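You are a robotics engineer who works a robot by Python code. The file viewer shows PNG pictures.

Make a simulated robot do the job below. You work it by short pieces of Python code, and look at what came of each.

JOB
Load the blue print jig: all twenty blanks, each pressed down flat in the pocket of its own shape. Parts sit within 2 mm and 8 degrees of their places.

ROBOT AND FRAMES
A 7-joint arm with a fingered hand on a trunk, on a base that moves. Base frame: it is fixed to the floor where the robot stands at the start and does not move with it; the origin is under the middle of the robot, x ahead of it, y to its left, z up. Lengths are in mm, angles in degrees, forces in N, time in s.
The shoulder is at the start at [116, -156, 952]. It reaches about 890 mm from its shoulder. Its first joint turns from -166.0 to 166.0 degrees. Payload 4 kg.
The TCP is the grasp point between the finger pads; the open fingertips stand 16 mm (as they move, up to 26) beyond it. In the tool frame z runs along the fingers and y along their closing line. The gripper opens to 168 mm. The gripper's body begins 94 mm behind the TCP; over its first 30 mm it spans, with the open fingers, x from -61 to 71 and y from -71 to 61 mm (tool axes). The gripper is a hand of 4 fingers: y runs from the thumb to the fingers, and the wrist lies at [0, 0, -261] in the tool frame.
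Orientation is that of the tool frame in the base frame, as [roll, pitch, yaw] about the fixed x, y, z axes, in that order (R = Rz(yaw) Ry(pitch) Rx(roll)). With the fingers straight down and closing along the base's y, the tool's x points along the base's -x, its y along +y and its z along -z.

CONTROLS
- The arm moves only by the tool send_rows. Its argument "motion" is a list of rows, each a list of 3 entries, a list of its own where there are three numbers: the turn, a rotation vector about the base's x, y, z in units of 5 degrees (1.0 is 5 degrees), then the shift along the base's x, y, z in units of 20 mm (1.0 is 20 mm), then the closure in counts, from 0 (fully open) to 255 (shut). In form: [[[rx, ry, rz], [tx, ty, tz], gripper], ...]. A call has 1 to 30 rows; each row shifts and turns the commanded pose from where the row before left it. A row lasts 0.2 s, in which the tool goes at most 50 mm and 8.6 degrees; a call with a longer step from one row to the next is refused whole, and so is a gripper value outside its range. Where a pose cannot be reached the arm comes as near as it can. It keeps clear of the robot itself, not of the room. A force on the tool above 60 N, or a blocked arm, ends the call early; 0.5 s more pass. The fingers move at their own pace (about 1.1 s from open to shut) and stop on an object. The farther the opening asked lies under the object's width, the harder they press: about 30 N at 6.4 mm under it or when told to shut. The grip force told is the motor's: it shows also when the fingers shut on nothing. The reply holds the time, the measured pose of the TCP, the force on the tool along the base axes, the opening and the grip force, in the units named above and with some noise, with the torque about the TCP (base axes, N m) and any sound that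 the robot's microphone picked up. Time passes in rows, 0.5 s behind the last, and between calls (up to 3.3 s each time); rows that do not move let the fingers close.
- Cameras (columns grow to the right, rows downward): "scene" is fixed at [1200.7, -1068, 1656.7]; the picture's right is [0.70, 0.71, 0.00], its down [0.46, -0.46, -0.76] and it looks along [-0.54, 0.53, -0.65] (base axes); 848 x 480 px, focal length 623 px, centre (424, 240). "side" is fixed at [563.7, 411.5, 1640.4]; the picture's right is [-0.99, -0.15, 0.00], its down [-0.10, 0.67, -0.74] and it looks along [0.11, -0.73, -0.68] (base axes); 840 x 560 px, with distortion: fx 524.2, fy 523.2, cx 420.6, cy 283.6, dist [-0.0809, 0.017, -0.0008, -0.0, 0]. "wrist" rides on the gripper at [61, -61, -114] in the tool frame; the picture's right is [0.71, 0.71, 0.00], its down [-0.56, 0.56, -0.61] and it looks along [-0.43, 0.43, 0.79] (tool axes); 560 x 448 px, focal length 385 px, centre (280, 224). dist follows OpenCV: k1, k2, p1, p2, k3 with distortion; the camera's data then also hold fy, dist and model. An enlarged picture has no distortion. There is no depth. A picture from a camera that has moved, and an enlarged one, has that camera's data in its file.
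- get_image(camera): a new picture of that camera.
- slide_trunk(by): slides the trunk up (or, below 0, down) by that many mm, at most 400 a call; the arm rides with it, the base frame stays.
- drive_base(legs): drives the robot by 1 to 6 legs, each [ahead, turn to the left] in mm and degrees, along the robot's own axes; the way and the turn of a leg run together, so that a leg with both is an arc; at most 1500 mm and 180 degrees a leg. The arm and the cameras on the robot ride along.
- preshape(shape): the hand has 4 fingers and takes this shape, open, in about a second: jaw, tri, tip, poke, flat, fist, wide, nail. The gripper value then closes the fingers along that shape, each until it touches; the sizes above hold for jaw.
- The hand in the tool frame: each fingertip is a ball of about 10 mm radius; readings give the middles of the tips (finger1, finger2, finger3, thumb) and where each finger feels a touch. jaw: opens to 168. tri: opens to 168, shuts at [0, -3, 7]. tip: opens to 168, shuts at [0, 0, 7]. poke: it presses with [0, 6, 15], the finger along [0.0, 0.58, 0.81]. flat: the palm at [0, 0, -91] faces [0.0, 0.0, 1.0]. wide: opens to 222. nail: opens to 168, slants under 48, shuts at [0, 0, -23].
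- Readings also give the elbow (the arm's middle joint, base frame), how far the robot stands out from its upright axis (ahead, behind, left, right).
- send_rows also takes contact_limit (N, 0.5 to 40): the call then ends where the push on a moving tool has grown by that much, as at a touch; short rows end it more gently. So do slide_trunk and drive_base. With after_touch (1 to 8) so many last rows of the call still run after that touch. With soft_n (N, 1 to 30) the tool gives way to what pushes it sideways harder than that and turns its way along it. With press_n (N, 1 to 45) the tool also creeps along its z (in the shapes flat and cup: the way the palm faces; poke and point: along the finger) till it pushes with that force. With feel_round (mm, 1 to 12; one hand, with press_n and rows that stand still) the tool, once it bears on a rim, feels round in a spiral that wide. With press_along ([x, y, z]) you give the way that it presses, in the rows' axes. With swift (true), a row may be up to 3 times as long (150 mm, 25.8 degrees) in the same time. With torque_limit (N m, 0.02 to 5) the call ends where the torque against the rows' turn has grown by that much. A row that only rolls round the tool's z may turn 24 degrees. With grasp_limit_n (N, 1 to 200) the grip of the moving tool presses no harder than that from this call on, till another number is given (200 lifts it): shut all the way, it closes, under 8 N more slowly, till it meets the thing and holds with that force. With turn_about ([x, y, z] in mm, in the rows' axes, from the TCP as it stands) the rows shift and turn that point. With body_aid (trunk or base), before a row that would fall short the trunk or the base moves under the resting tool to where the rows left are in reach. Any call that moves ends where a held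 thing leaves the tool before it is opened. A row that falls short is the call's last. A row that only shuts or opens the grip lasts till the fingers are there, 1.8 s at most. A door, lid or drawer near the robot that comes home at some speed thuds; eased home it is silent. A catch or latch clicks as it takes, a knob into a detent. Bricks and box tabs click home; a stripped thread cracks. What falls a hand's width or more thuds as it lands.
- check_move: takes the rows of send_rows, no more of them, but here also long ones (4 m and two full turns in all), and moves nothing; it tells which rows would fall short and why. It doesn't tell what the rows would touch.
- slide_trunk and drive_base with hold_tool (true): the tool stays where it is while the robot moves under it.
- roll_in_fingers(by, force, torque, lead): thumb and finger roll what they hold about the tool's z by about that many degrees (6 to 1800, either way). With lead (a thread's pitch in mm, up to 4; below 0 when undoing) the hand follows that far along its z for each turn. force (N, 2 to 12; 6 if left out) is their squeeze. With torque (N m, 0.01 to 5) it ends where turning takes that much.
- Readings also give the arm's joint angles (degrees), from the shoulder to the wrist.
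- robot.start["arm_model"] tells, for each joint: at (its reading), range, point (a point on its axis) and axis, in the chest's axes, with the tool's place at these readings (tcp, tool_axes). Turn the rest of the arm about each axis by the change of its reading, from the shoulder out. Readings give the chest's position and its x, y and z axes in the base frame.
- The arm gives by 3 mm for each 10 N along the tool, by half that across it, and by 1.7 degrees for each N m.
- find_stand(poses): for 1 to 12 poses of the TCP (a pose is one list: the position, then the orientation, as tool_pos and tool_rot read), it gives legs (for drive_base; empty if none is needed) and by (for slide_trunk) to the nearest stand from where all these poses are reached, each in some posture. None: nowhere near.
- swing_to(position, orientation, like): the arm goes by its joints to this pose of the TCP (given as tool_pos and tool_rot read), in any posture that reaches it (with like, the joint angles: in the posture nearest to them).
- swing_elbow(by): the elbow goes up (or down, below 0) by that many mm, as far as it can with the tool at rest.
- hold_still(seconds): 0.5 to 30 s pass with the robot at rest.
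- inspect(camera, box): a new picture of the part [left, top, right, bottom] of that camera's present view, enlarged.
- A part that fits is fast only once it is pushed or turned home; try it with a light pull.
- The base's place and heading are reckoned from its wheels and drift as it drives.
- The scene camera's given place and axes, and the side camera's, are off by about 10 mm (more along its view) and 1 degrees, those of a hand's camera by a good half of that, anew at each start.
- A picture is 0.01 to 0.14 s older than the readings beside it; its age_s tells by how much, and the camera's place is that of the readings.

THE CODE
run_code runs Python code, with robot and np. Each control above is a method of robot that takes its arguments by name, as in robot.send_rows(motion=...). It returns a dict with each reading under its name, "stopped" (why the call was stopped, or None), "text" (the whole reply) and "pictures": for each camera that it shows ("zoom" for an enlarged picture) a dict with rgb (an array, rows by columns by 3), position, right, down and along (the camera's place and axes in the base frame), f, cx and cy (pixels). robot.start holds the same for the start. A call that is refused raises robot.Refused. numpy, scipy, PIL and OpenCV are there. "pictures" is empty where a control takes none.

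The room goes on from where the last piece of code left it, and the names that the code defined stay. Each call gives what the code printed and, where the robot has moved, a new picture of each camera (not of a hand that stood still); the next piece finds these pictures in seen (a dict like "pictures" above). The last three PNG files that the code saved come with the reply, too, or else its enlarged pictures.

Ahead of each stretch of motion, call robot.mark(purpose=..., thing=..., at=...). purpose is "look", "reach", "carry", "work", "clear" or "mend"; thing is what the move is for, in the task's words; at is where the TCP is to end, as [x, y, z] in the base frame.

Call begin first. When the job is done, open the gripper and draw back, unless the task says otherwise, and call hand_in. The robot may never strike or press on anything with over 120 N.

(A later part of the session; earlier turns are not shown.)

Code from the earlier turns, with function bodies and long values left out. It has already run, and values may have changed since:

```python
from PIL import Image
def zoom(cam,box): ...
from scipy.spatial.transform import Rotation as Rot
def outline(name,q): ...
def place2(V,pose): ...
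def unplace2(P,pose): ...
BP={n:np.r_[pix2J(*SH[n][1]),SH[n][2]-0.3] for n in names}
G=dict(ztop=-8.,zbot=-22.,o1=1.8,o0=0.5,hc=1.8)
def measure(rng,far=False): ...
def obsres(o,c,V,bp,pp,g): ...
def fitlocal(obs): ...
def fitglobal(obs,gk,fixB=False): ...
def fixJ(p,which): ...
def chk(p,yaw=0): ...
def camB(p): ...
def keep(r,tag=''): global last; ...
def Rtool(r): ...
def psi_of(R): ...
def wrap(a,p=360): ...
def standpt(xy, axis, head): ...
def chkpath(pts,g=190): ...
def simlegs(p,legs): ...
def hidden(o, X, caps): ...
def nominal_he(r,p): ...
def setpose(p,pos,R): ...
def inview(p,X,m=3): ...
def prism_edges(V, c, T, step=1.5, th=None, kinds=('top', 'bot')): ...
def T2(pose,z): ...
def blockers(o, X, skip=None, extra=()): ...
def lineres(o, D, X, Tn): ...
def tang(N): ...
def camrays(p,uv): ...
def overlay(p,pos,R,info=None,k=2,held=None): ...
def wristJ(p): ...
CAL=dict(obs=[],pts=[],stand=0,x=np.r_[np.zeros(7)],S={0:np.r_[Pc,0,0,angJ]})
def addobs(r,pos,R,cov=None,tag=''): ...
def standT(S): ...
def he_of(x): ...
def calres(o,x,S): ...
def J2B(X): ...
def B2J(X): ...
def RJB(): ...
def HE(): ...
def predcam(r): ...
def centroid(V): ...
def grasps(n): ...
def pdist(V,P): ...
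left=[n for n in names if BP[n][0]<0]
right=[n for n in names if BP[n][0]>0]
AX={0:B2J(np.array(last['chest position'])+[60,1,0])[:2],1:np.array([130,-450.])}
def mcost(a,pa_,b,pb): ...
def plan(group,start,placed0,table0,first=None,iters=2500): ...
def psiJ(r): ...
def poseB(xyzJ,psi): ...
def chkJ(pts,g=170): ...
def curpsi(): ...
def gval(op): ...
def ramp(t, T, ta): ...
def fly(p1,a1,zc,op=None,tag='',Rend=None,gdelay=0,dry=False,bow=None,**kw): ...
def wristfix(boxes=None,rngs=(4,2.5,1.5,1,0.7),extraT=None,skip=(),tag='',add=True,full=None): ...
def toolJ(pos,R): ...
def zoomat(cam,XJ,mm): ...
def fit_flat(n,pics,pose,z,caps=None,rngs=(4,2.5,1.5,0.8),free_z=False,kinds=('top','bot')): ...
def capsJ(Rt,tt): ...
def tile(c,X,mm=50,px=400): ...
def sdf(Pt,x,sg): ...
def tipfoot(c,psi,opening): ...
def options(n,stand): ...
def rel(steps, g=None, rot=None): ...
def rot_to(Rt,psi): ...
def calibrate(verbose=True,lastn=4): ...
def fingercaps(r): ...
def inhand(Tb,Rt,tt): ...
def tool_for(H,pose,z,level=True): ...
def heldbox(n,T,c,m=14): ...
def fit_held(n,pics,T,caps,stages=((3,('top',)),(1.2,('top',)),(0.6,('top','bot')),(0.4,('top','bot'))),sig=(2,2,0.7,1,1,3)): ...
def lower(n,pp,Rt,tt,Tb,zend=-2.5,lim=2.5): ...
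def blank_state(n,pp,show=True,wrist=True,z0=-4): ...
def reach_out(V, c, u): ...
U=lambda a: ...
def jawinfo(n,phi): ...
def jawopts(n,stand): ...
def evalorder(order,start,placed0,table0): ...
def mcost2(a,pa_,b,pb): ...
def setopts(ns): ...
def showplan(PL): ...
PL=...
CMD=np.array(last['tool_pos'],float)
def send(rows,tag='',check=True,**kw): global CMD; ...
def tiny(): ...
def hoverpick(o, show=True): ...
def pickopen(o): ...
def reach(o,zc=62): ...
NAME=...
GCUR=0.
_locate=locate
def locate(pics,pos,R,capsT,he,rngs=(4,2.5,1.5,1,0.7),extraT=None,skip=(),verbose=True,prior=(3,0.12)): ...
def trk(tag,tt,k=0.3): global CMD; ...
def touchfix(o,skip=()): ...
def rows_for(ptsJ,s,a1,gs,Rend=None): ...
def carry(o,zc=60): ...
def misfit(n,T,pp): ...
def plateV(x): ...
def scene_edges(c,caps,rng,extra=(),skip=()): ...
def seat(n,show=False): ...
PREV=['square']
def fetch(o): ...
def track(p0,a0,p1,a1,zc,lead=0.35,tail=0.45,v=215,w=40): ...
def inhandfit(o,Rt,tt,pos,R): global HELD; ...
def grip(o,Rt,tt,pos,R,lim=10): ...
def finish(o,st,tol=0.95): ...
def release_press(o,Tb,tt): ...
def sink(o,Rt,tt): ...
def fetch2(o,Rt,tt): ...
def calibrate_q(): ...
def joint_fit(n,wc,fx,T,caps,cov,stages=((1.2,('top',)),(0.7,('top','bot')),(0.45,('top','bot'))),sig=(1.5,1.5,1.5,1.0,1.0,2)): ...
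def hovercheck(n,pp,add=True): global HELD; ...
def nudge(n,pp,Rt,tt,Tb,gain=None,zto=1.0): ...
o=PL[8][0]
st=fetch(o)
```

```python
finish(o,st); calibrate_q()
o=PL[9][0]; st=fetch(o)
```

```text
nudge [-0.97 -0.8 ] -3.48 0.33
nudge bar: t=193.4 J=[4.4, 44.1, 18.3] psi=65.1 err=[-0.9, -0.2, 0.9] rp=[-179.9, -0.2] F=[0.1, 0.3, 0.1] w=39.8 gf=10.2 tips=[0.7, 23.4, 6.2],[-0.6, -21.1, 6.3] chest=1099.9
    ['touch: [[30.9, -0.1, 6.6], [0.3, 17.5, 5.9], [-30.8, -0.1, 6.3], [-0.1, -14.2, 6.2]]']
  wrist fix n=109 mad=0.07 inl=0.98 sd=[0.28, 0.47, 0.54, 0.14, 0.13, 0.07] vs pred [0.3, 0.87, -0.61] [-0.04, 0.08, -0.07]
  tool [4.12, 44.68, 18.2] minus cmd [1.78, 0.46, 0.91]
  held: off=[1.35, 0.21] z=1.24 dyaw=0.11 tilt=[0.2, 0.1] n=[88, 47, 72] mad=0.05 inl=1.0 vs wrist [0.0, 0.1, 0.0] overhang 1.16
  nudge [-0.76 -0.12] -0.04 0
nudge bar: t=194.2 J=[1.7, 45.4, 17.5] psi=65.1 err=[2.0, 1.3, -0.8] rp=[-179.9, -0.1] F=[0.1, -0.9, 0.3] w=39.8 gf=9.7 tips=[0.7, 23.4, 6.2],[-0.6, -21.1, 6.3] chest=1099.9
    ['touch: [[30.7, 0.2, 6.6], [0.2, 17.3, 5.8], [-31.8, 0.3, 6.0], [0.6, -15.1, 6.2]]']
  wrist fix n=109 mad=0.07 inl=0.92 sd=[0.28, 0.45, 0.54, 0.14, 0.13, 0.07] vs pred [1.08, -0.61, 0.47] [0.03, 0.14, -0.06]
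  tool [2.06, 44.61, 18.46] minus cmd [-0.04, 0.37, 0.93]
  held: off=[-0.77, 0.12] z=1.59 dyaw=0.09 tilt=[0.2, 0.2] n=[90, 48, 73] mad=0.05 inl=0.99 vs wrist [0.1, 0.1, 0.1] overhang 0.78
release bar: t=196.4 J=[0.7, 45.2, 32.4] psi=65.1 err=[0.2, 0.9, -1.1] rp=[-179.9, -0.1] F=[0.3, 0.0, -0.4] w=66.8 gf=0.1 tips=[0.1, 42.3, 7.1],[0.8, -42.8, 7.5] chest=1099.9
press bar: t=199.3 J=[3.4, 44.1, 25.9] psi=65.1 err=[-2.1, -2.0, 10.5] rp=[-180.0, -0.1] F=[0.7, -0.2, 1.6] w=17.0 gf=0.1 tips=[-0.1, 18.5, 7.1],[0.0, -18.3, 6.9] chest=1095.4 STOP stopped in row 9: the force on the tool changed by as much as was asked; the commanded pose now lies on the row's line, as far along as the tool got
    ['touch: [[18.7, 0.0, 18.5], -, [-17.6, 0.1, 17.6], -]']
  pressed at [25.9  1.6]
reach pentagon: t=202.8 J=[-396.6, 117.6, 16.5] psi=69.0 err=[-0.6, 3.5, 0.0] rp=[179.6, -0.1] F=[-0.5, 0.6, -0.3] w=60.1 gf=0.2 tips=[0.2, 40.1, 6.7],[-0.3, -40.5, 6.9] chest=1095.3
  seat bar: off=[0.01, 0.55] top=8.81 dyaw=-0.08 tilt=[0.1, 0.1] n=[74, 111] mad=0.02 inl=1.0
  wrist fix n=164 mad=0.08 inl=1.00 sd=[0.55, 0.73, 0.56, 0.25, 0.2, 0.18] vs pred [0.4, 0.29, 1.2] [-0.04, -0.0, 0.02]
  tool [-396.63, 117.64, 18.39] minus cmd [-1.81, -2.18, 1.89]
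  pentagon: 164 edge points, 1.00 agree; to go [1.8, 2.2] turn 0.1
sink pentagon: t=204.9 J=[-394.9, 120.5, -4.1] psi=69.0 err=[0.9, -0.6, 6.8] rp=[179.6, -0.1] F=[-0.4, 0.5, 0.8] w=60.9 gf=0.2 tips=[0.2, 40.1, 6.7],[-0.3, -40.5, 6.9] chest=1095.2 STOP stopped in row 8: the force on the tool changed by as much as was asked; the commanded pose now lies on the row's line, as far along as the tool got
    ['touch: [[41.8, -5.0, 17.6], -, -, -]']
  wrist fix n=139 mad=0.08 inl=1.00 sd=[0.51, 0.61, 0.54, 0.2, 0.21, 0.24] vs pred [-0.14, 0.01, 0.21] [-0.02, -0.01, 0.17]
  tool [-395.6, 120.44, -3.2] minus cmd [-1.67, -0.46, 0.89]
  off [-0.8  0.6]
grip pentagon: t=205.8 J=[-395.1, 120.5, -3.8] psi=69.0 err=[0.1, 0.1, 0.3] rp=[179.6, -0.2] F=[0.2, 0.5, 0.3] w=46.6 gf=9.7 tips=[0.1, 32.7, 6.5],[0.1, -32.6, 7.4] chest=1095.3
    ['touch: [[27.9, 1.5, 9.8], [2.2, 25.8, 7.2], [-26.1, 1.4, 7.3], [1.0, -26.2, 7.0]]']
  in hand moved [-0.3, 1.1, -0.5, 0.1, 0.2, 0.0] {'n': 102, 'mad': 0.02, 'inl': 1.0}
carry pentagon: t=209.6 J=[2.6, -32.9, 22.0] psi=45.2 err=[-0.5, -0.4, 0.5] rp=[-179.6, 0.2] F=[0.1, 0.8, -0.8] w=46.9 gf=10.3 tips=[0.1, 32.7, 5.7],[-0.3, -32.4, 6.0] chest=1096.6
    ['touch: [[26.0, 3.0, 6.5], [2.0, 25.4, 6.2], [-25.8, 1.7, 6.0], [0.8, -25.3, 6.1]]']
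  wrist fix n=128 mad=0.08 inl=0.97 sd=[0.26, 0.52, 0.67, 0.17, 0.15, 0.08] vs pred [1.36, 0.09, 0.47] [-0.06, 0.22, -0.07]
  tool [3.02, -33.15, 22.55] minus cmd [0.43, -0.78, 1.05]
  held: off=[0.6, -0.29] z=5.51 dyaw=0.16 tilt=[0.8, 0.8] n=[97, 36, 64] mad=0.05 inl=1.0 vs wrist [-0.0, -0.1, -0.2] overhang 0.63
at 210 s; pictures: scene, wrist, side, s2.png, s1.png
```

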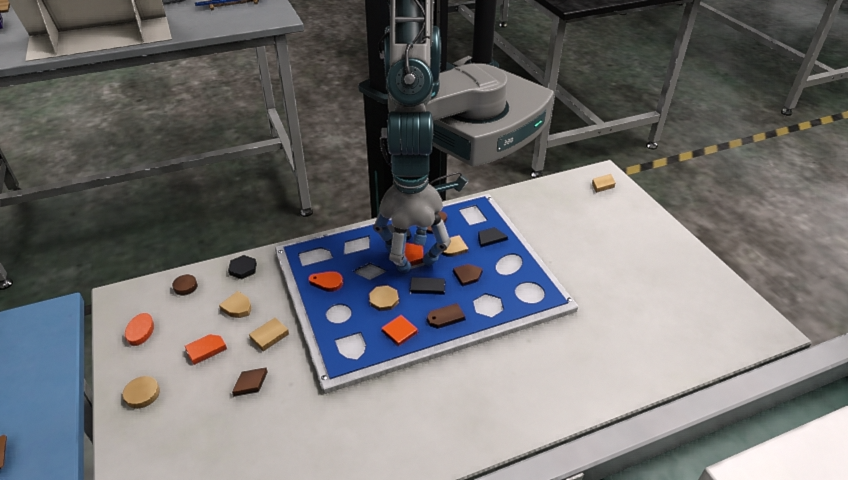

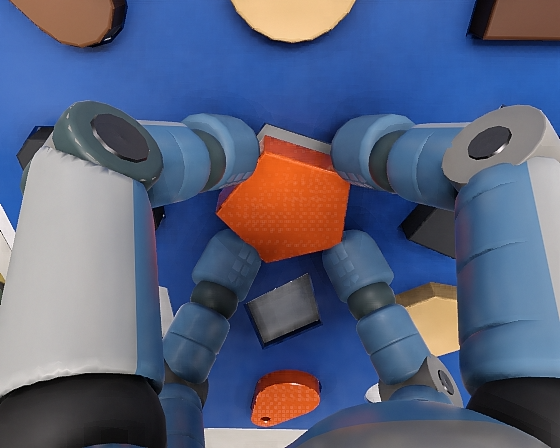

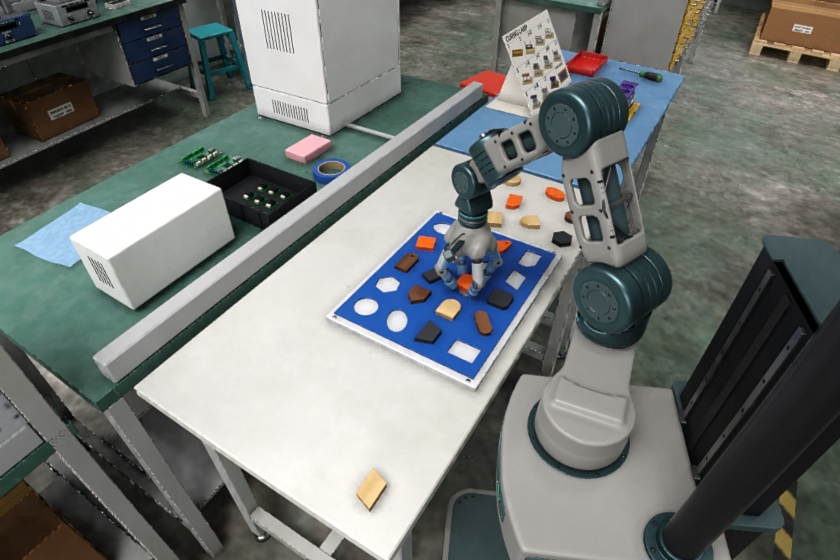

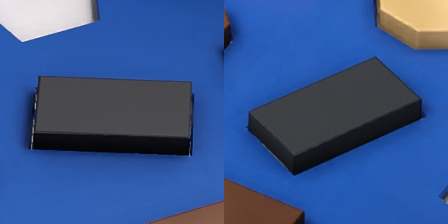

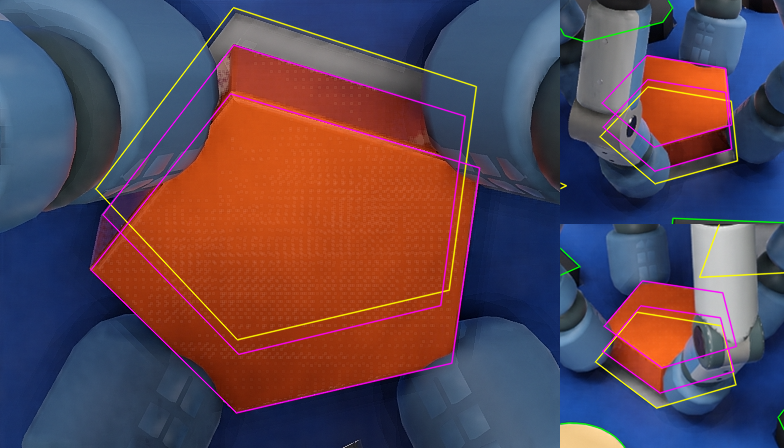

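```python
finish(o,st); calibrate_q()
o=PL[10][0]; st=fetch(o)
```

```text
nudge [-0.28 -0.06] -4.31 0
nudge pentagon: t=210.3 J=[3.3, -33.6, 18.1] psi=45.2 err=[-1.0, -0.7, 0.4] rp=[-179.6, 0.2] F=[-1.0, 0.6, 1.8] w=47.4 gf=9.9 tips=[0.1, 31.4, 6.1],[-0.3, -32.4, 6.0] chest=1094.9
    ['touch: [[25.4, 2.9, 7.3], [1.8, 26.7, 8.0], [-25.2, 1.2, 6.1], [0.9, -25.0, 6.0]]']
  wrist fix n=109 mad=0.12 inl=0.94 sd=[0.33, 0.79, 0.76, 0.28, 0.18, 0.1] vs pred [-0.73, 0.92, -0.62] [0.04, 0.07, 0.0]
  tool [1.78, -32.7, 18.09] minus cmd [-0.65, -0.03, 0.61]
  held: off=[-0.71, 0.17] z=1.17 dyaw=0.17 tilt=[0.6, 0.7] n=[94, 31, 59] mad=0.04 inl=1.0 vs wrist [-0.3, -0.1, 0.2] overhang 0.77
release pentagon: t=211.9 J=[1.1, -30.8, 34.1] psi=45.2 err=[3.4, 1.0, -0.5] rp=[-179.6, 0.1] F=[-1.1, 0.7, 1.4] w=56.2 gf=0.1 tips=[1.0, 36.9, 6.4],[-0.1, -37.6, 6.9] chest=1094.9
press pentagon: t=214.7 J=[3.4, -32.2, 26.7] psi=45.2 err=[-2.2, -1.6, 9.7] rp=[-179.6, 0.1] F=[-0.7, 0.0, 3.8] w=15.4 gf=0.1 tips=[0.1, 17.6, 7.1],[0.1, -17.6, 7.4] chest=1094.9 STOP stopped in row 8: the force on the tool changed by as much as was asked; the commanded pose now lies on the row's line, as far along as the tool got
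    ['touch: [[18.5, 4.2, 18.2], [3.3, 19.2, 18.4], [-18.6, 4.7, 18.2], [0.4, -17.4, 17.9]]']
  pressed at [26.7  3.8]
reach para: t=218.8 J=[-498.4, -121.5, 14.5] psi=83.5 err=[-0.5, 2.0, -2.0] rp=[179.8, 0.1] F=[-0.3, -0.2, -0.2] w=57.9 gf=0.0 tips=[0.4, 38.5, 7.4],[0.3, -38.9, 7.4] chest=1095.3
  seat pentagon: off=[0.07, -0.05] top=8.83 dyaw=0.41 tilt=[-0.3, -0.3] n=[76, 62] mad=0.05 inl=1.0
  wrist fix n=163 mad=0.03 inl=1.00 sd=[0.68, 0.59, 0.55, 0.21, 0.2, 0.16] vs pred [-0.13, -0.09, 0.81] [-0.0, -0.01, 0.13]
  tool [-499.05, -121.79, 16.02] minus cmd [-1.08, -1.13, -0.48]
  para: 163 edge points, 1.00 agree; to go [1.1, 1.1] turn 0.1
sink para: t=221.4 J=[-498.6, -119.0, -4.1] psi=84.1 err=[2.0, 0.1, 6.4] rp=[179.9, 0.1] F=[-0.5, -0.4, 1.1] w=58.0 gf=0.1 tips=[0.4, 38.5, 7.4],[0.3, -38.9, 7.4] chest=1095.3 STOP stopped in row 10: the force on the tool changed by as much as was asked; the commanded pose now lies on the row's line, as far along as the tool got
    ['touch: [-, -, [-41.1, -1.6, 17.5], [1.5, -40.8, 18.1]]']
  wrist fix n=128 mad=0.05 inl=1.00 sd=[0.76, 0.58, 0.63, 0.23, 0.24, 0.19] vs pred [1.53, -0.79, 0.27] [-0.01, 0.01, 0.02]
  tool [-497.5, -120.1, -3.15] minus cmd [0.12, 0.19, 0.95]
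  off [0.5 0.6]
grip para: t=222.7 J=[-498.5, -118.7, -4.0] psi=84.1 err=[0.2, -0.2, 0.1] rp=[179.8, 0.1] F=[0.1, -0.8, 0.8] w=35.5 gf=10.2 tips=[-0.3, 24.3, 7.0],[-0.5, -25.7, 7.4] chest=1095.3
    ['touch: [[25.4, -0.8, 7.3], [-1.3, 17.1, 7.3], [-25.9, 1.0, 8.4], [1.3, -17.8, 7.6]]']
  in hand moved [-0.1, 0.5, -0.6, -1.3, -0.1, 1.0] {'n': 76, 'mad': 0.03, 'inl': 1.0}
carry para: t=227.3 J=[89.0, -114.4, 20.9] psi=81.6 err=[-0.9, -1.7, -0.5] rp=[-179.7, 0.1] F=[0.4, 0.9, -1.3] w=34.2 gf=9.7 tips=[0.1, 23.6, 5.5],[0.0, -23.9, 6.9] chest=1096.5
    ['touch: [[25.5, -1.0, 5.7], [-1.3, 17.5, 5.7], [-23.3, 1.1, 7.0], [0.8, -16.8, 7.3]]']
  wrist fix n=100 mad=0.04 inl=1.00 sd=[0.68, 0.5, 0.81, 0.24, 0.14, 0.14] vs pred [0.46, -0.21, 2.02] [-0.24, 0.19, -0.04]
  tool [88.48, -115.5, 22.97] minus cmd [0.5, 0.29, 1.32]
  held: off=[0.56, 0.94] z=5.26 dyaw=0.01 tilt=[-0.4, 1.1] n=[47, 30, 32] mad=0.03 inl=0.99 vs wrist [-0.5, -0.2, 0.2] overhang 0.94
at 227 s; pictures: scene, wrist, side, s2.png, s1.png
```

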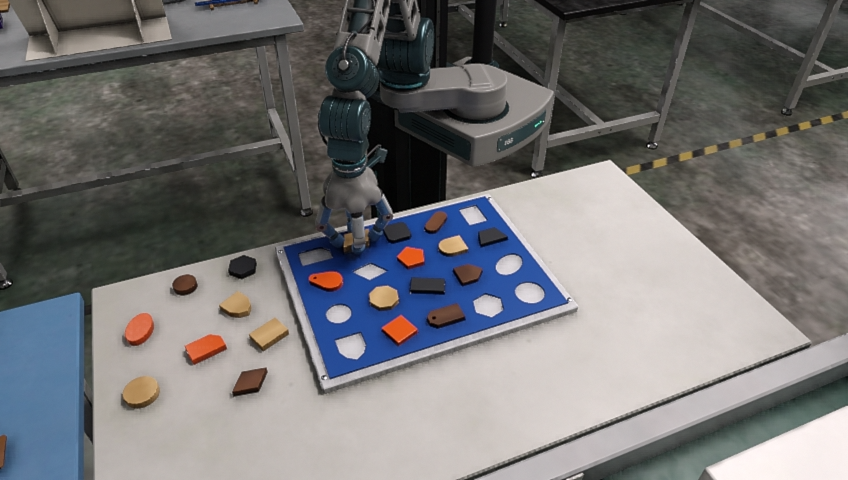

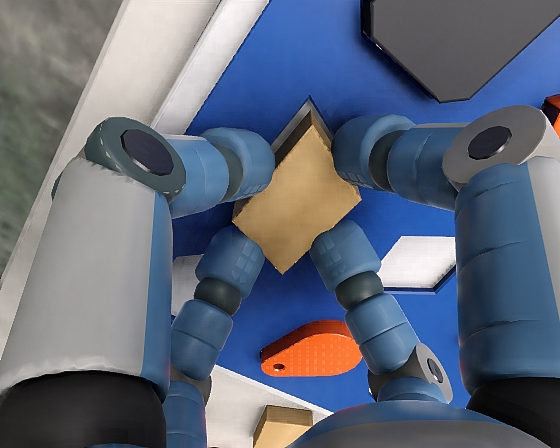

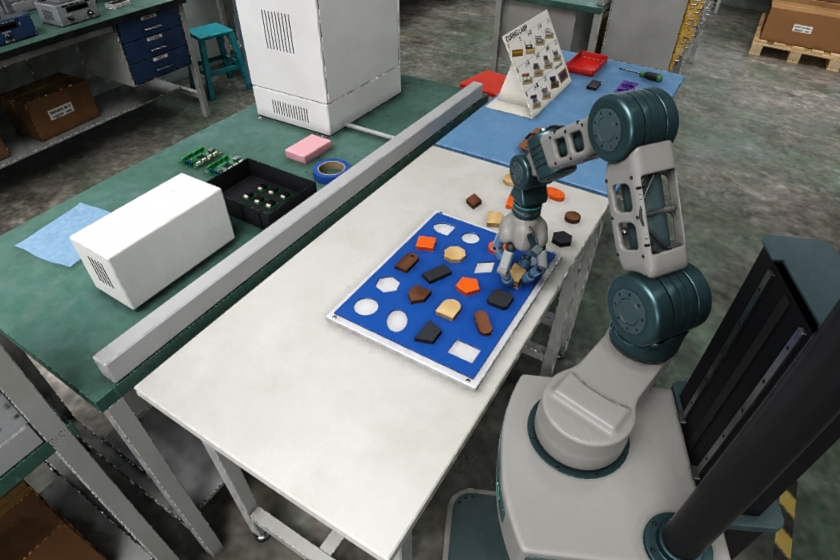

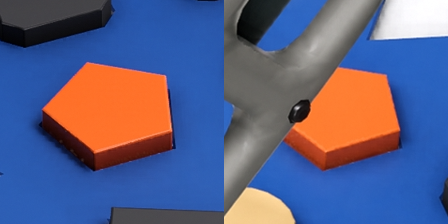

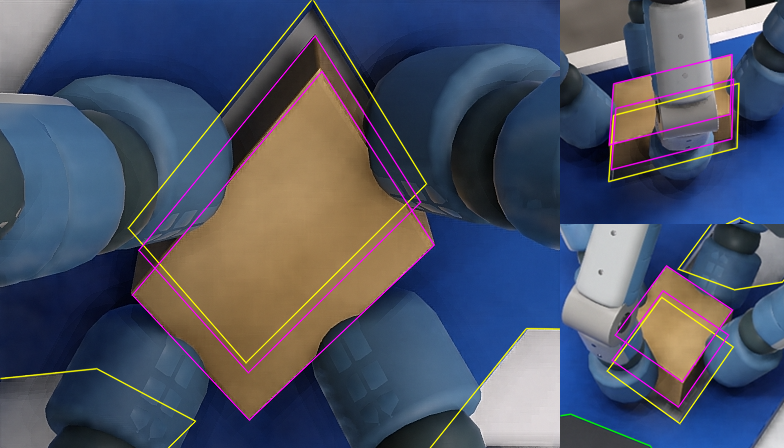

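```python
finish(o,st); calibrate_q()
robot.mark(purpose='clear',thing=NAME['para'],at=J2B([100,-90,95]).round(0).tolist())
r=send(rel([[0,0,5],[1,3,16],[4,9,23],[5,9,18],[2,4,7]],g=[GCUR]+[gval(69)]*4),'rise')
T,h,tl=seat('para'); Image.fromarray(tl).save('s1.png')
rb=last['robot x, y, heading']; p0=np.r_[B2J([rb[0],rb[1],0])[:2],rb[2]-CAL['S'][0][5]]
legs=[[-215,-97],[440,8]]; p2=simlegs(p0,legs); print(p0,p2)
foot=np.array([[255,-185],[243,-213],[215,-225],[0,-267],[-215,-225],[-260,-185],[-260,185],[-215,225],[0,267],[215,225],[243,213],[255,185.]])[::-1]
LEG=[place2(outline('square',[44]),np.array([x,-169,0.])) for x in(-503,503)]
cl=[]
for k in range(2):
    for f_ in np.linspace(0,1,21):
        p=simlegs(p0,legs[:k]+[[legs[k][0]*f_,legs[k][1]*f_]]); F=place2(foot,p); cl.append(min(pdist(F,L).min() for L in LEG))
print(np.round(cl).tolist())
ax2=p2[:2]+60*U(p2[2]); AX[1]=ax2; print(ax2)
setopts(right); c2,PL2=plan(right,(np.array([100,-90.]),curpsi()),left,right,iters=800); showplan(PL2)
def emu(xy): return place2(unplace2(np.array(xy[:2]),p2),p0)
def chkJ(pts,g=170):
    rows=[];p=np.array(last['tool_pos']);a=curpsi()
    for q,b in pts:
        qb=J2B(q); rows.append([[0,0,(b-a)/5],((qb-p)/20).tolist(),g]); p=qb;a=b
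    return robot.check_move(motion=rows)['text'].split('\n')[0][:150]
dh=p0[2]-p2[2]; pre=[((-100,50,90),120),((-400,50,90),160)]
for o_,_,_ in PL2:
    print(o_['n'],chkJ(pre+[(np.r_[emu(o_['cb']),60],o_['ps']+dh),(np.r_[emu(o_['cb']),-3],o_['ps']+dh),(np.r_[emu(o_['cb']),60],o_['ps']+dh),(np.r_[emu(o_['cp']),60],o_['ps']+o_['d']+dh),(np.r_[emu(o_['cp']),17],o_['ps']+o_['d']+dh)]))
```

```text
nudge [-0.23 -0.58] -4.06 0
nudge para: t=228.1 J=[86.0, -116.7, 19.2] psi=81.6 err=[-0.5, 3.2, 2.4] rp=[-179.7, 0.1] F=[-0.5, 0.1, -0.6] w=35.3 gf=10.5 tips=[0.1, 23.6, 5.5],[0.0, -24.4, 6.4] chest=1096.5
    ['touch: [[25.0, -1.2, 5.9], [-1.0, 16.9, 6.0], [-22.9, 1.1, 7.1], [0.4, -16.4, 5.8]]']
  wrist fix n=79 mad=0.04 inl=1.00 sd=[0.69, 0.78, 1.2, 0.29, 0.19, 0.14] vs pred [2.07, 1.16, -1.01] [-0.18, 0.04, -0.06]
  tool [87.53, -116.4, 18.78] minus cmd [-0.36, -0.11, 0.82]
  held: off=[-0.5, -0.08] z=1.35 dyaw=0.25 tilt=[-0.2, 0.8] n=[47, 25, 32] mad=0.04 inl=0.99 vs wrist [-0.3, -0.3, 0.4] overhang 0.49
release para: t=230.3 J=[87.3, -115.4, 33.6] psi=81.6 err=[0.6, -1.7, -1.4] rp=[-179.7, 0.1] F=[-0.4, 0.0, -0.2] w=52.5 gf=0.0 tips=[0.0, 36.7, 6.6],[0.0, -36.4, 6.5] chest=1096.5
press para: t=233.1 J=[88.7, -116.6, 26.5] psi=81.5 err=[-1.6, -0.8, 9.9] rp=[-179.7, 0.1] F=[-0.3, 0.5, 1.4] w=18.0 gf=0.1 tips=[0.1, 17.7, 6.9],[-0.2, -18.1, 6.1] chest=1096.4 STOP stopped in row 9: the force on the tool changed by as much as was asked; the commanded pose now lies on the row's line, as far along as the tool got
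    ['touch: [[17.6, 3.8, 16.3], -, [-18.3, 4.5, 18.1], -]']
  pressed at [26.5  1.4]
rise: t=234.5 J=[99.1, -90.6, 95.1] psi=81.5 err=[1.4, 1.2, -0.9] rp=[-179.7, 0.1] F=[-1.1, -0.7, -1.3] w=68.7 gf=0.0 tips=[0.5, 43.9, 6.8],[-0.3, -44.1, 6.8] chest=1096.5
  seat para: off=[-0.43, -0.08] top=8.84 dyaw=0.16 tilt=[0.1, 0.2] n=[62, 101] mad=0.03 inl=1.0
[-266.79431601 -434.17574416  113.39091978] [  64.57701797 -453.24607439   24.39091978]
[53.0, 54.0, 53.0, 50.0, 49.0, 51.0, 56.0, 70.0, 85.0, 99.0, 115.0, 129.0, 141.0, 152.0, 160.0, 166.0, 170.0, 172.0, 171.0, 170.0, 170.0, 170.0, 172.0, 176.0, 180.0, 184.0, 188.0, 193.0, 197.0, 202.0, 207.0, 212.0, 217.0, 222.0, 227.0, 233.0, 241.0, 250.0, 260.0, 271.0, 254.0, 233.0]
[ 119.22196506 -428.4684684 ]
hexagon    phi=30 a=0 wy=49 wx=56 psi 43->45 table 9.0 jig 9.0
rect       phi=4 a=4 wy=39 wx=54 psi 117->184 table 9.0 jig 4.8
ellipse    phi=0 a=0 wy=42 wx=64 psi 157->120 table 9.0 jig 8.7
cutrect    phi=8 a=8 wy=38 wx=59 psi 111->97 table 9.0 jig 3.3
coin       phi=82 a=0 wy=43 wx=43 psi 82->82 table 9.0 jig 5.8
rhombus    phi=45 a=11 wy=38 wx=38 psi 69->25 table 9.0 jig 9.0
shield     phi=0 a=0 wy=44 wx=52 psi 31->-0 table 9.0 jig 5.7
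disc       phi=8 a=0 wy=52 wx=52 psi 8->22 table 9.0 jig 5.6
hexagon every row is in reach
rect every row is in reach
ellipse every row is in reach
cutrect every row is in reach
coin every row is in reach
rhombus every row is in reach
shield every row is in reach
disc every row is in reach
at 234 s; pictures: scene, wrist, side, s1.png
```

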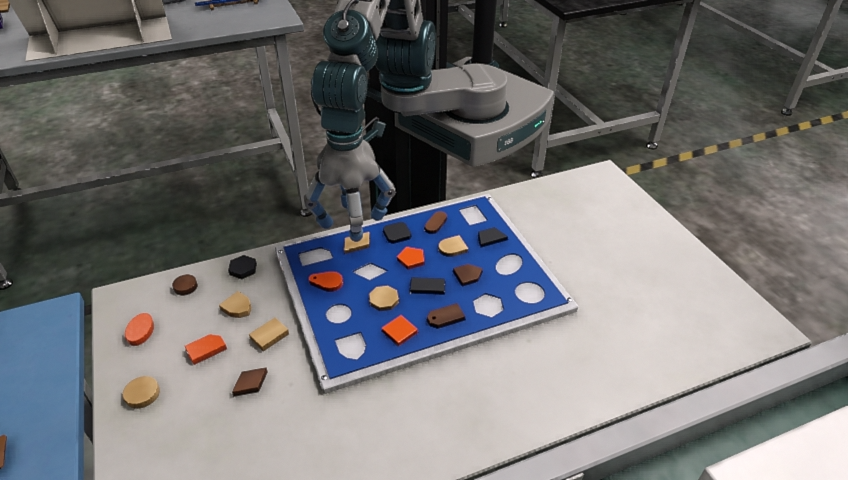

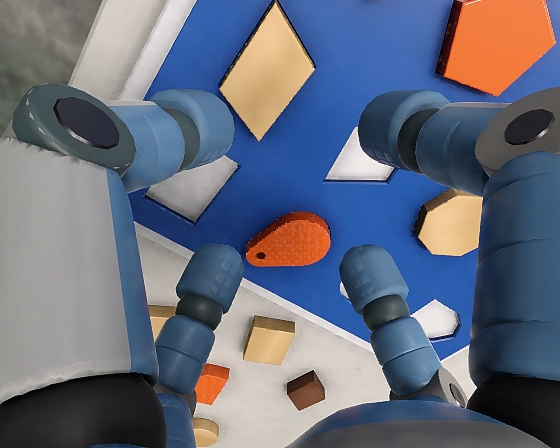

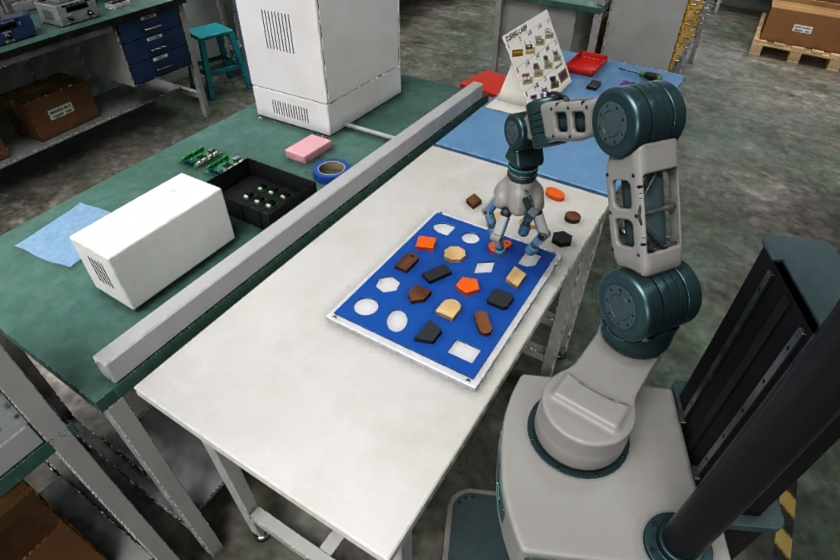

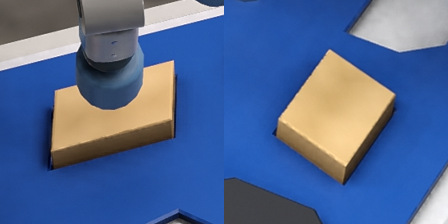

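```python
PREV.clear()
robot.mark(purpose='reach',thing='blanks right of the jig',at=last['tool_pos'])
r=keep(robot.drive_base(legs=legs,hold_tool=True),'drive2'); print(r['text']); tiny()
```

```text
time_s: 257.5
tool_pos: [506.4, -512.6, 937.2]
tool_rot: [-179.8, 0.0, 59.9]
force: [-0.8, 0.1, -0.7]
wrist_torque: [-0.01, 0.0, -0.03]
grip_width: 68.8
grasp_force: 0.0
shape: jaw
fingertips: [[43.1, 0.2, 6.5], [0.5, 43.9, 6.8], [-43.6, 0.2, 7.3], [-0.3, -44.1, 6.8]]
joint angles: [39.7, -131.9, 30.3, 88.8, -0.1, 60.9, 33.9]
elbow: [238.3, -532.0, 1306.4]
trunk travel left (down, up): [-581.0, 9.0]
robot x, y, heading: [174.9, -352.3, -88.7]
stands out: [260.0, 260.0, 404.0, 267.0]
chest position: [178.0, -350.4, 1096.7]
chest axes: [[0.0263, -0.9997, 0.0001], [0.9997, 0.0263, -0.0001], [0.0001, 0.0001, 1.0]]
cut short: leg 1
at 258 s; pictures: scene, wrist, side
```

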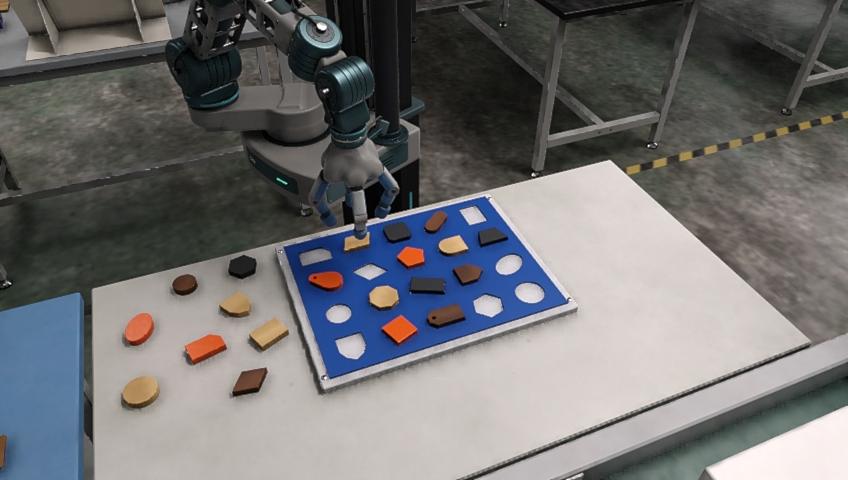

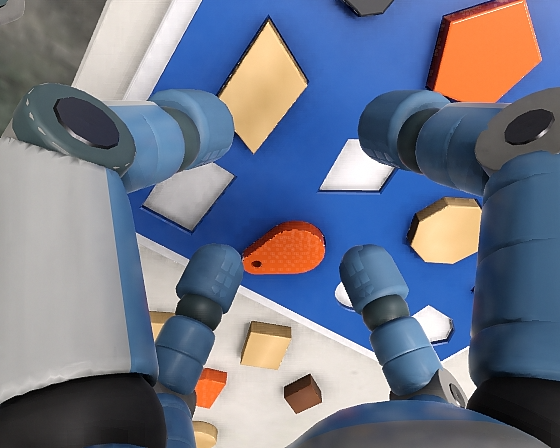

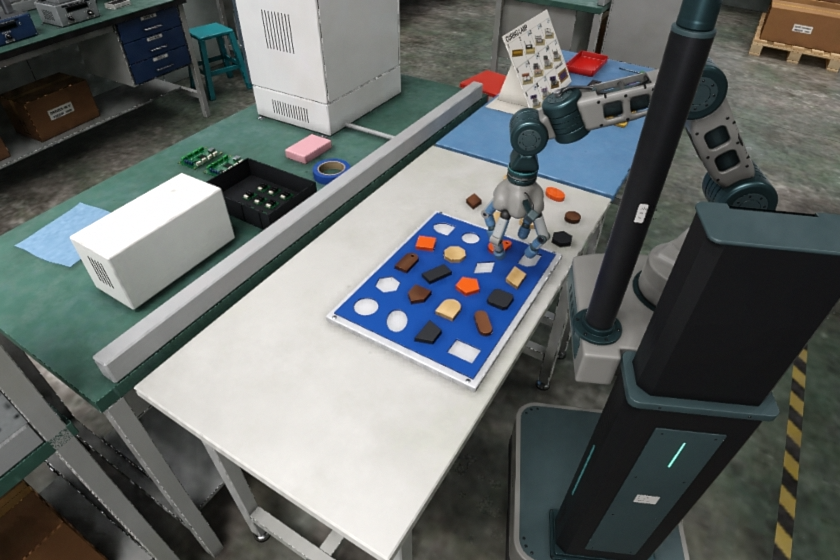

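```python
CAL['S'][1]=CAL['S'][0].copy(); CAL['stand']=1; CMD=np.array(last['tool_pos'],float)
full=dict(robot.get_image(camera='wrist')['pictures']['wrist'])
pos,R=predcam(last); best=None
for dx in(-8,0,8):
    for dy in(-8,0,8):
        p_,R_,inf=_locate([full],pos+[dx,dy,0],R,fingercaps(last),HE(),(6,4,2,1),None,(),False,(15,1.0))
        sc=(np.abs(inf['rr'])<0.3).sum()
        if best is None or sc>best[0]: best=(sc,p_,R_)
pics=[zoom('wrist',b) for b in([100,0,380,224],[280,0,560,224],[140,224,420,448])]
p_,R_,info=_locate(pics,best[1],best[2],fingercaps(last),HE(),(1,0.6,0.5),None,(),True,(15,1.0))
print(best[0],np.round(p_-pos,2),np.degrees(Rot.from_matrix(R_.T@R).as_rotvec()))
addobs(last,p_,R_,info['cov'],'stand2'); calibrate(lastn=1)
Image.fromarray(overlay(full,p_,R_,None,1)).save('s1.png')
rb=last['robot x, y, heading']; p2=np.r_[B2J([rb[0],rb[1],0])[:2],rb[2]-CAL['S'][1][5]]; AX[1]=p2[:2]+60*U(p2[2]); print(p2,AX[1])
for n in right:
    x,k,mad,inl=fit_flat(n,[zoomat('scene',np.r_[BP[n][:2],-12],90)],BP[n],G['zbot'],rngs=(2,1,0.6)); print(n,np.round(x[:3]-BP[n],2),k,mad,inl)
```

```text
locate n 461 mad 0.065 inl 0.9 sd [0.3  0.32 0.27 0.09 0.06 0.03]
336 [11.54 -6.4  -0.96] [ 0.05037965 -0.00337446 -0.97864042]
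  he [-2.26, -5.02, -3.3, 0.24, -0.04, -0.36, -5.87] S [625.27, -462.48, 842.32, -0.0, 0.0, -111.51]
     stand2 [-0. -0. -0.] [-0. -0. -0.]
[  63.035081   -462.10183278   22.81227775] [ 118.34188645 -438.83904551]
disc [ 0.02 -0.03 -1.9 ] 123 0.08 0.97
hexagon [-0.08 -0.   -0.26] 156 0.06 1.0
shield [ 0.   -0.1   0.15] 125 0.07 0.98
ellipse [ 0.06 -0.03  0.18] 129 0.07 1.0
coin [-0.04 -0.04 -0.61] 88 0.09 1.0
rhombus [-0.06 -0.07 -0.05] 148 0.03 1.0
rect [-0.04 -0.09 -0.03] 155 0.04 0.99
cutrect [ 0.01  0.   -0.08] 135 0.06 1.0
at 258 s; pictures: s1.png
```

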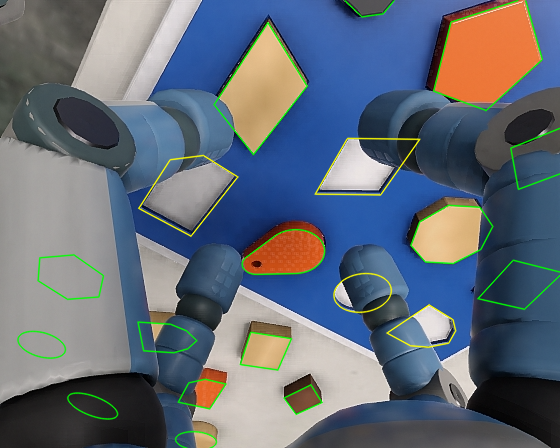

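```python
setopts(right); c2,PL2=plan(right,(B2J(last['tool_pos'])[:2],curpsi()),left,right,iters=1200); showplan(PL2)
o=PL2[0][0]; assert o['n']=='hexagon',o['n']
st=fetch(o); calibrate(lastn=4); print(last['joint angles'])
```

```text
hexagon    phi=30 a=0 wy=49 wx=56 psi 43->45 table 9.0 jig 9.0
disc       phi=52 a=0 wy=52 wx=52 psi 52->67 table 9.0 jig 8.3
cutrect    phi=8 a=8 wy=38 wx=59 psi 111->97 table 9.0 jig 3.3
coin       phi=8 a=0 wy=43 wx=43 psi 98->97 table 9.0 jig 7.6
rect       phi=4 a=4 wy=39 wx=54 psi 117->184 table 9.0 jig 4.8
shield     phi=0 a=0 wy=44 wx=52 psi 211->180 table 9.0 jig 5.7
rhombus    phi=45 a=11 wy=38 wx=38 psi 159->115 table 9.0 jig 9.0
ellipse    phi=0 a=0 wy=42 wx=64 psi 157->120 table 9.0 jig 7.5
reach hexagon: t=259.8 J=[306.8, -149.1, 15.1] psi=43.3 err=[2.3, 0.1, -1.4] rp=[179.7, 0.2] F=[-0.3, -0.1, -0.4] w=66.5 gf=0.1 tips=[0.2, 43.3, 6.9],[-0.1, -43.5, 7.3] chest=1098.4
  wrist fix n=202 mad=0.03 inl=1.00 sd=[0.2, 0.46, 0.4, 0.16, 0.1, 0.07] vs pred [0.78, 0.84, 0.82] [-0.11, 0.08, -0.11]
  tool [306.93, -148.7, 16.46] minus cmd [-0.82, 2.53, -0.04]
  hexagon: 143 edge points, 1.00 agree; to go [0.8, -2.5] turn 0.1
sink hexagon: t=262.5 J=[307.8, -154.5, -5.4] psi=43.2 err=[-3.2, 1.0, 4.9] rp=[179.9, -0.1] F=[-0.1, 1.1, 1.0] w=66.5 gf=0.0 tips=[0.2, 43.3, 6.9],[-0.1, -43.5, 7.3] chest=1098.4 STOP stopped in row 11: the force on the tool changed by as much as was asked; the commanded pose now lies on the row's line, as far along as the tool got
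    ['touch: [-, -, [-44.6, -0.5, 18.1], -]']
  wrist fix n=163 mad=0.03 inl=1.00 sd=[0.25, 0.58, 0.45, 0.23, 0.13, 0.09] vs pred [0.67, 1.55, 1.71] [-0.03, 0.15, 0.0]
  tool [307.6, -153.0, -3.27] minus cmd [-0.54, -0.57, 2.17]
  off [-0.1 -1.8]
grip hexagon: t=264.1 J=[307.8, -154.5, -5.4] psi=43.2 err=[0.0, 0.0, 0.0] rp=[179.9, -0.2] F=[-0.3, -0.3, 0.8] w=47.0 gf=10.3 tips=[0.6, 31.8, 6.5],[-0.2, -30.2, 6.3] chest=1098.4
    ['touch: [[28.4, 1.1, 6.7], [0.7, 25.4, 6.8], [-28.5, 1.1, 7.7], [-0.4, -22.9, 5.7]]']
  in hand moved [0.8, -1.0, 0.1, -0.1, 0.2, -0.2] {'n': 85, 'mad': 0.01, 'inl': 1.0}
carry hexagon: t=268.2 J=[-80.9, 126.4, 18.7] psi=45.1 err=[2.5, -2.5, -1.5] rp=[-179.7, 0.1] F=[-1.1, 0.2, 0.6] w=47.1 gf=9.6 tips=[0.6, 31.8, 6.5],[-0.2, -30.2, 6.3] chest=1096.0
    ['touch: [[27.3, 1.6, 6.7], [0.5, 26.1, 6.6], [-28.5, 1.1, 7.4], [-0.2, -22.8, 6.3]]']
  wrist fix n=132 mad=0.05 inl=0.98 sd=[0.3, 0.71, 0.35, 0.24, 0.11, 0.05] vs pred [-1.12, 0.38, 0.74] [-0.35, -0.03, -0.15]
  tool [-82.55, 125.82, 20.18] minus cmd [-0.41, 0.73, -0.69]
  held: off=[-0.31, 0.89] z=2.90 dyaw=0.01 tilt=[0.4, 1.1] n=[86, 61, 58] mad=0.04 inl=1.0 vs wrist [-0.1, 0.0, 0.2] overhang 0.94
  he [-2.23, -4.98, -3.3, 0.25, -0.05, -0.34, -5.9] S [625.18, -462.55, 841.59, 0.05, -0.02, -111.6]
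     stand2 [-0.23  0.17 -0.79] [-0.04 -0.05 -0.06]
     hexagon hover [-0.26 -0.41 -0.09] [ 0.07  0.02 -0.18]
     hexagon touch [ 0.83 -0.57  0.69] [ 0.11 -0.08 -0.06]
     hexagon over [-0.2   0.94  0.15] [ 0.06  0.28 -0.21]
[-28.0, -73.7, 60.5, 51.0, -0.8, 68.6, 80.4]
at 268 s; pictures: scene, wrist, side, s1.png
```

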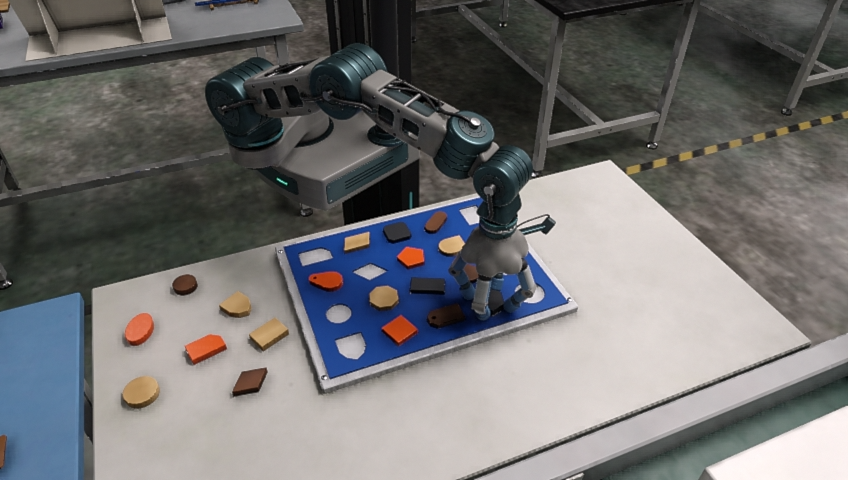

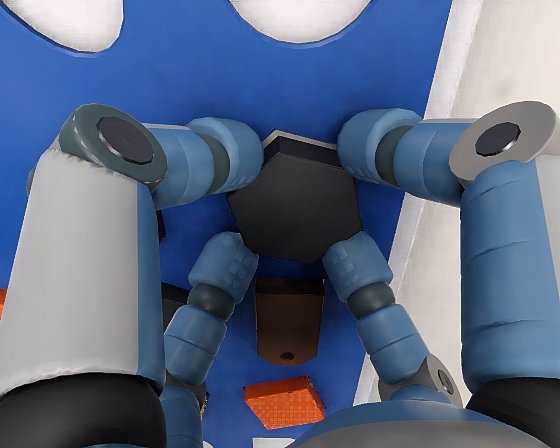

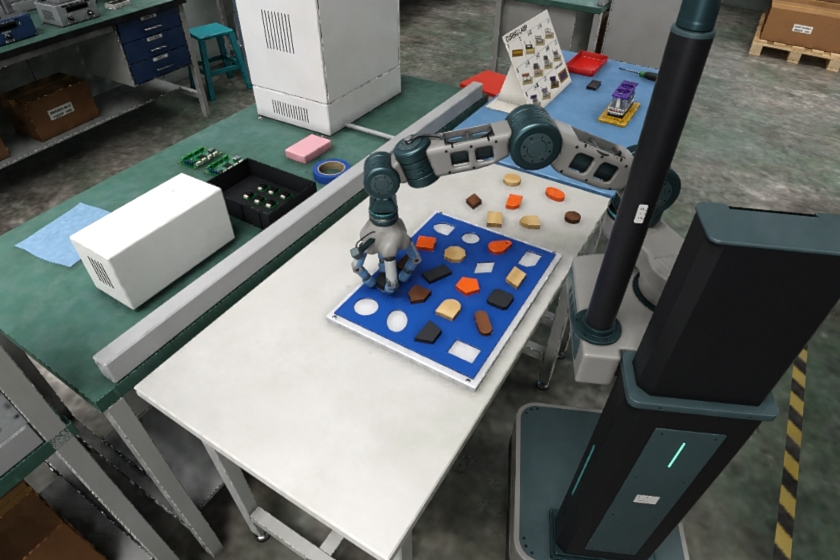

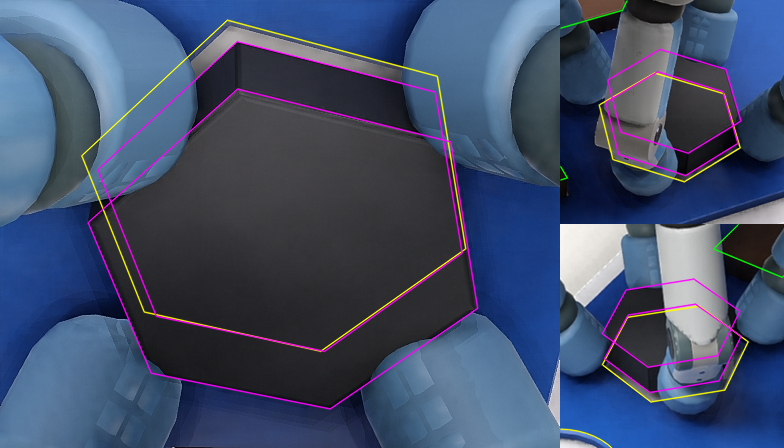

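```python
finish(o,st); calibrate_q()
o=PL2[1][0]; st=fetch(o)
```

```text
nudge [ 0.22 -0.37] -1.7 0
nudge hexagon: t=269.1 J=[-80.1, 125.5, 17.9] psi=45.2 err=[-0.8, -0.6, 0.3] rp=[-179.7, 0.1] F=[-0.5, -0.3, -0.1] w=46.6 gf=10.4 tips=[0.1, 32.4, 6.2],[-0.2, -30.2, 6.3] chest=1096.0
    ['touch: [[27.6, 2.8, 7.0], [0.0, 26.4, 6.9], [-28.0, 0.5, 6.4], [0.1, -23.6, 5.9]]']
  wrist fix n=132 mad=0.06 inl=0.95 sd=[0.48, 1.16, 0.37, 0.41, 0.12, 0.07] vs pred [-1.78, 1.5, 0.54] [-0.62, -0.1, -0.22]
  tool [-82.04, 125.16, 19.35] minus cmd [0.29, 0.26, -0.24]
  held: off=[0.27, 0.23] z=1.89 dyaw=0.03 tilt=[0.2, 0.8] n=[81, 59, 59] mad=0.05 inl=1.0 vs wrist [0.2, -0.1, 0.1] overhang 0.36
release hexagon: t=271.2 J=[-80.7, 124.5, 33.8] psi=45.2 err=[-0.7, 0.9, 0.7] rp=[-179.7, 0.0] F=[1.8, -0.5, 0.2] w=61.4 gf=0.0 tips=[-0.4, 40.9, 7.4],[0.0, -39.6, 6.0] chest=1096.0
press hexagon: t=274.9 J=[-80.8, 124.2, 26.8] psi=45.2 err=[-0.3, 0.2, 10.0] rp=[-179.7, 0.1] F=[-0.4, -1.5, 1.7] w=17.3 gf=0.0 tips=[0.1, 18.1, 7.2],[-0.1, -18.7, 6.3] chest=1096.0 STOP stopped in row 10: the force on the tool changed by as much as was asked; the commanded pose now lies on the row's line, as far along as the tool got
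    ['touch: [[17.8, 4.1, 17.7], [1.6, 18.2, 18.4], [-17.7, 2.6, 18.0], -]']
  pressed at [26.8  1.7]
reach disc: t=279.3 J=[507.6, 75.9, 14.6] psi=52.6 err=[0.5, 0.5, -1.9] rp=[179.8, 0.2] F=[-0.1, -0.6, 0.5] w=61.1 gf=0.0 tips=[-0.2, 40.0, 6.9],[-0.3, -40.9, 7.1] chest=1094.2
  seat hexagon: off=[-0.36, 0.46] top=8.86 dyaw=-0.30 tilt=[-0.1, 0.2] n=[96, 96] mad=0.03 inl=1.0
  wrist fix n=149 mad=0.10 inl=0.98 sd=[0.66, 0.6, 0.63, 0.2, 0.26, 0.2] vs pred [-0.57, -0.27, 0.6] [-0.0, 0.03, 0.0]
  tool [506.45, 75.54, 15.84] minus cmd [-0.38, -0.93, -0.66]
  disc: 149 edge points, 0.98 agree; to go [0.4, 0.9] turn -0.1
sink disc: t=281.8 J=[508.6, 75.5, -4.2] psi=52.6 err=[-1.0, -0.5, 6.0] rp=[179.8, 0.1] F=[0.2, -0.2, 0.6] w=60.9 gf=0.1 tips=[-0.2, 40.0, 6.9],[-0.3, -40.9, 7.1] chest=1094.2 STOP stopped in row 10: the force on the tool changed by as much as was asked; the commanded pose now lies on the row's line, as far along as the tool got
    ['touch: [[42.1, -2.1, 18.2], -, -, -]']
  wrist fix n=120 mad=0.08 inl=1.00 sd=[0.52, 0.56, 0.54, 0.2, 0.22, 0.2] vs pred [-0.75, -0.03, 0.96] [-0.0, 0.01, 0.0]
  tool [507.32, 75.41, -2.59] minus cmd [0.43, -1.21, 1.64]
  off [ 0.5 -1.1]
grip disc: t=283.2 J=[508.7, 75.6, -4.4] psi=52.6 err=[0.0, -0.1, -0.2] rp=[179.8, 0.2] F=[0.2, -0.3, 1.1] w=48.3 gf=10.5 tips=[0.2, 31.5, 7.2],[0.1, -33.3, 6.2] chest=1094.2
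    ['touch: [[26.1, 0.1, 6.2], [0.2, 24.9, 6.6], [-26.5, 0.1, 6.9], [0.0, -25.5, 6.1]]']
  in hand moved [0.5, -0.8, 0.7, -0.1, 0.6, -0.3] {'n': 93, 'mad': 0.07, 'inl': 1.0}
carry disc: t=288.1 J=[-164.0, 126.2, 20.8] psi=67.4 err=[0.8, 0.1, 0.6] rp=[179.8, -0.1] F=[0.7, -0.9, -0.8] w=48.3 gf=9.9 tips=[0.2, 31.5, 7.2],[0.1, -33.3, 6.2] chest=1094.3
    ['touch: [[25.5, 0.2, 6.6], [0.0, 26.0, 5.1], [-25.1, 0.1, 6.5], [0.0, -26.2, 5.9]]']
  wrist fix n=152 mad=0.05 inl=1.00 sd=[0.33, 0.95, 0.44, 0.3, 0.13, 0.09] vs pred [-1.32, 0.84, 0.35] [-0.42, 0.02, -0.07]
  tool [-165.78, 125.68, 21.6] minus cmd [-0.47, -0.4, 0.69]
  held: off=[-0.47, -0.17] z=4.25 dyaw=-0.78 tilt=[0.8, 0.4] n=[93, 27, 63] mad=0.08 inl=1.0 vs wrist [0.1, -0.1, 0.0] overhang 0.52
at 288 s; pictures: scene, wrist, side, s2.png, s1.png
```

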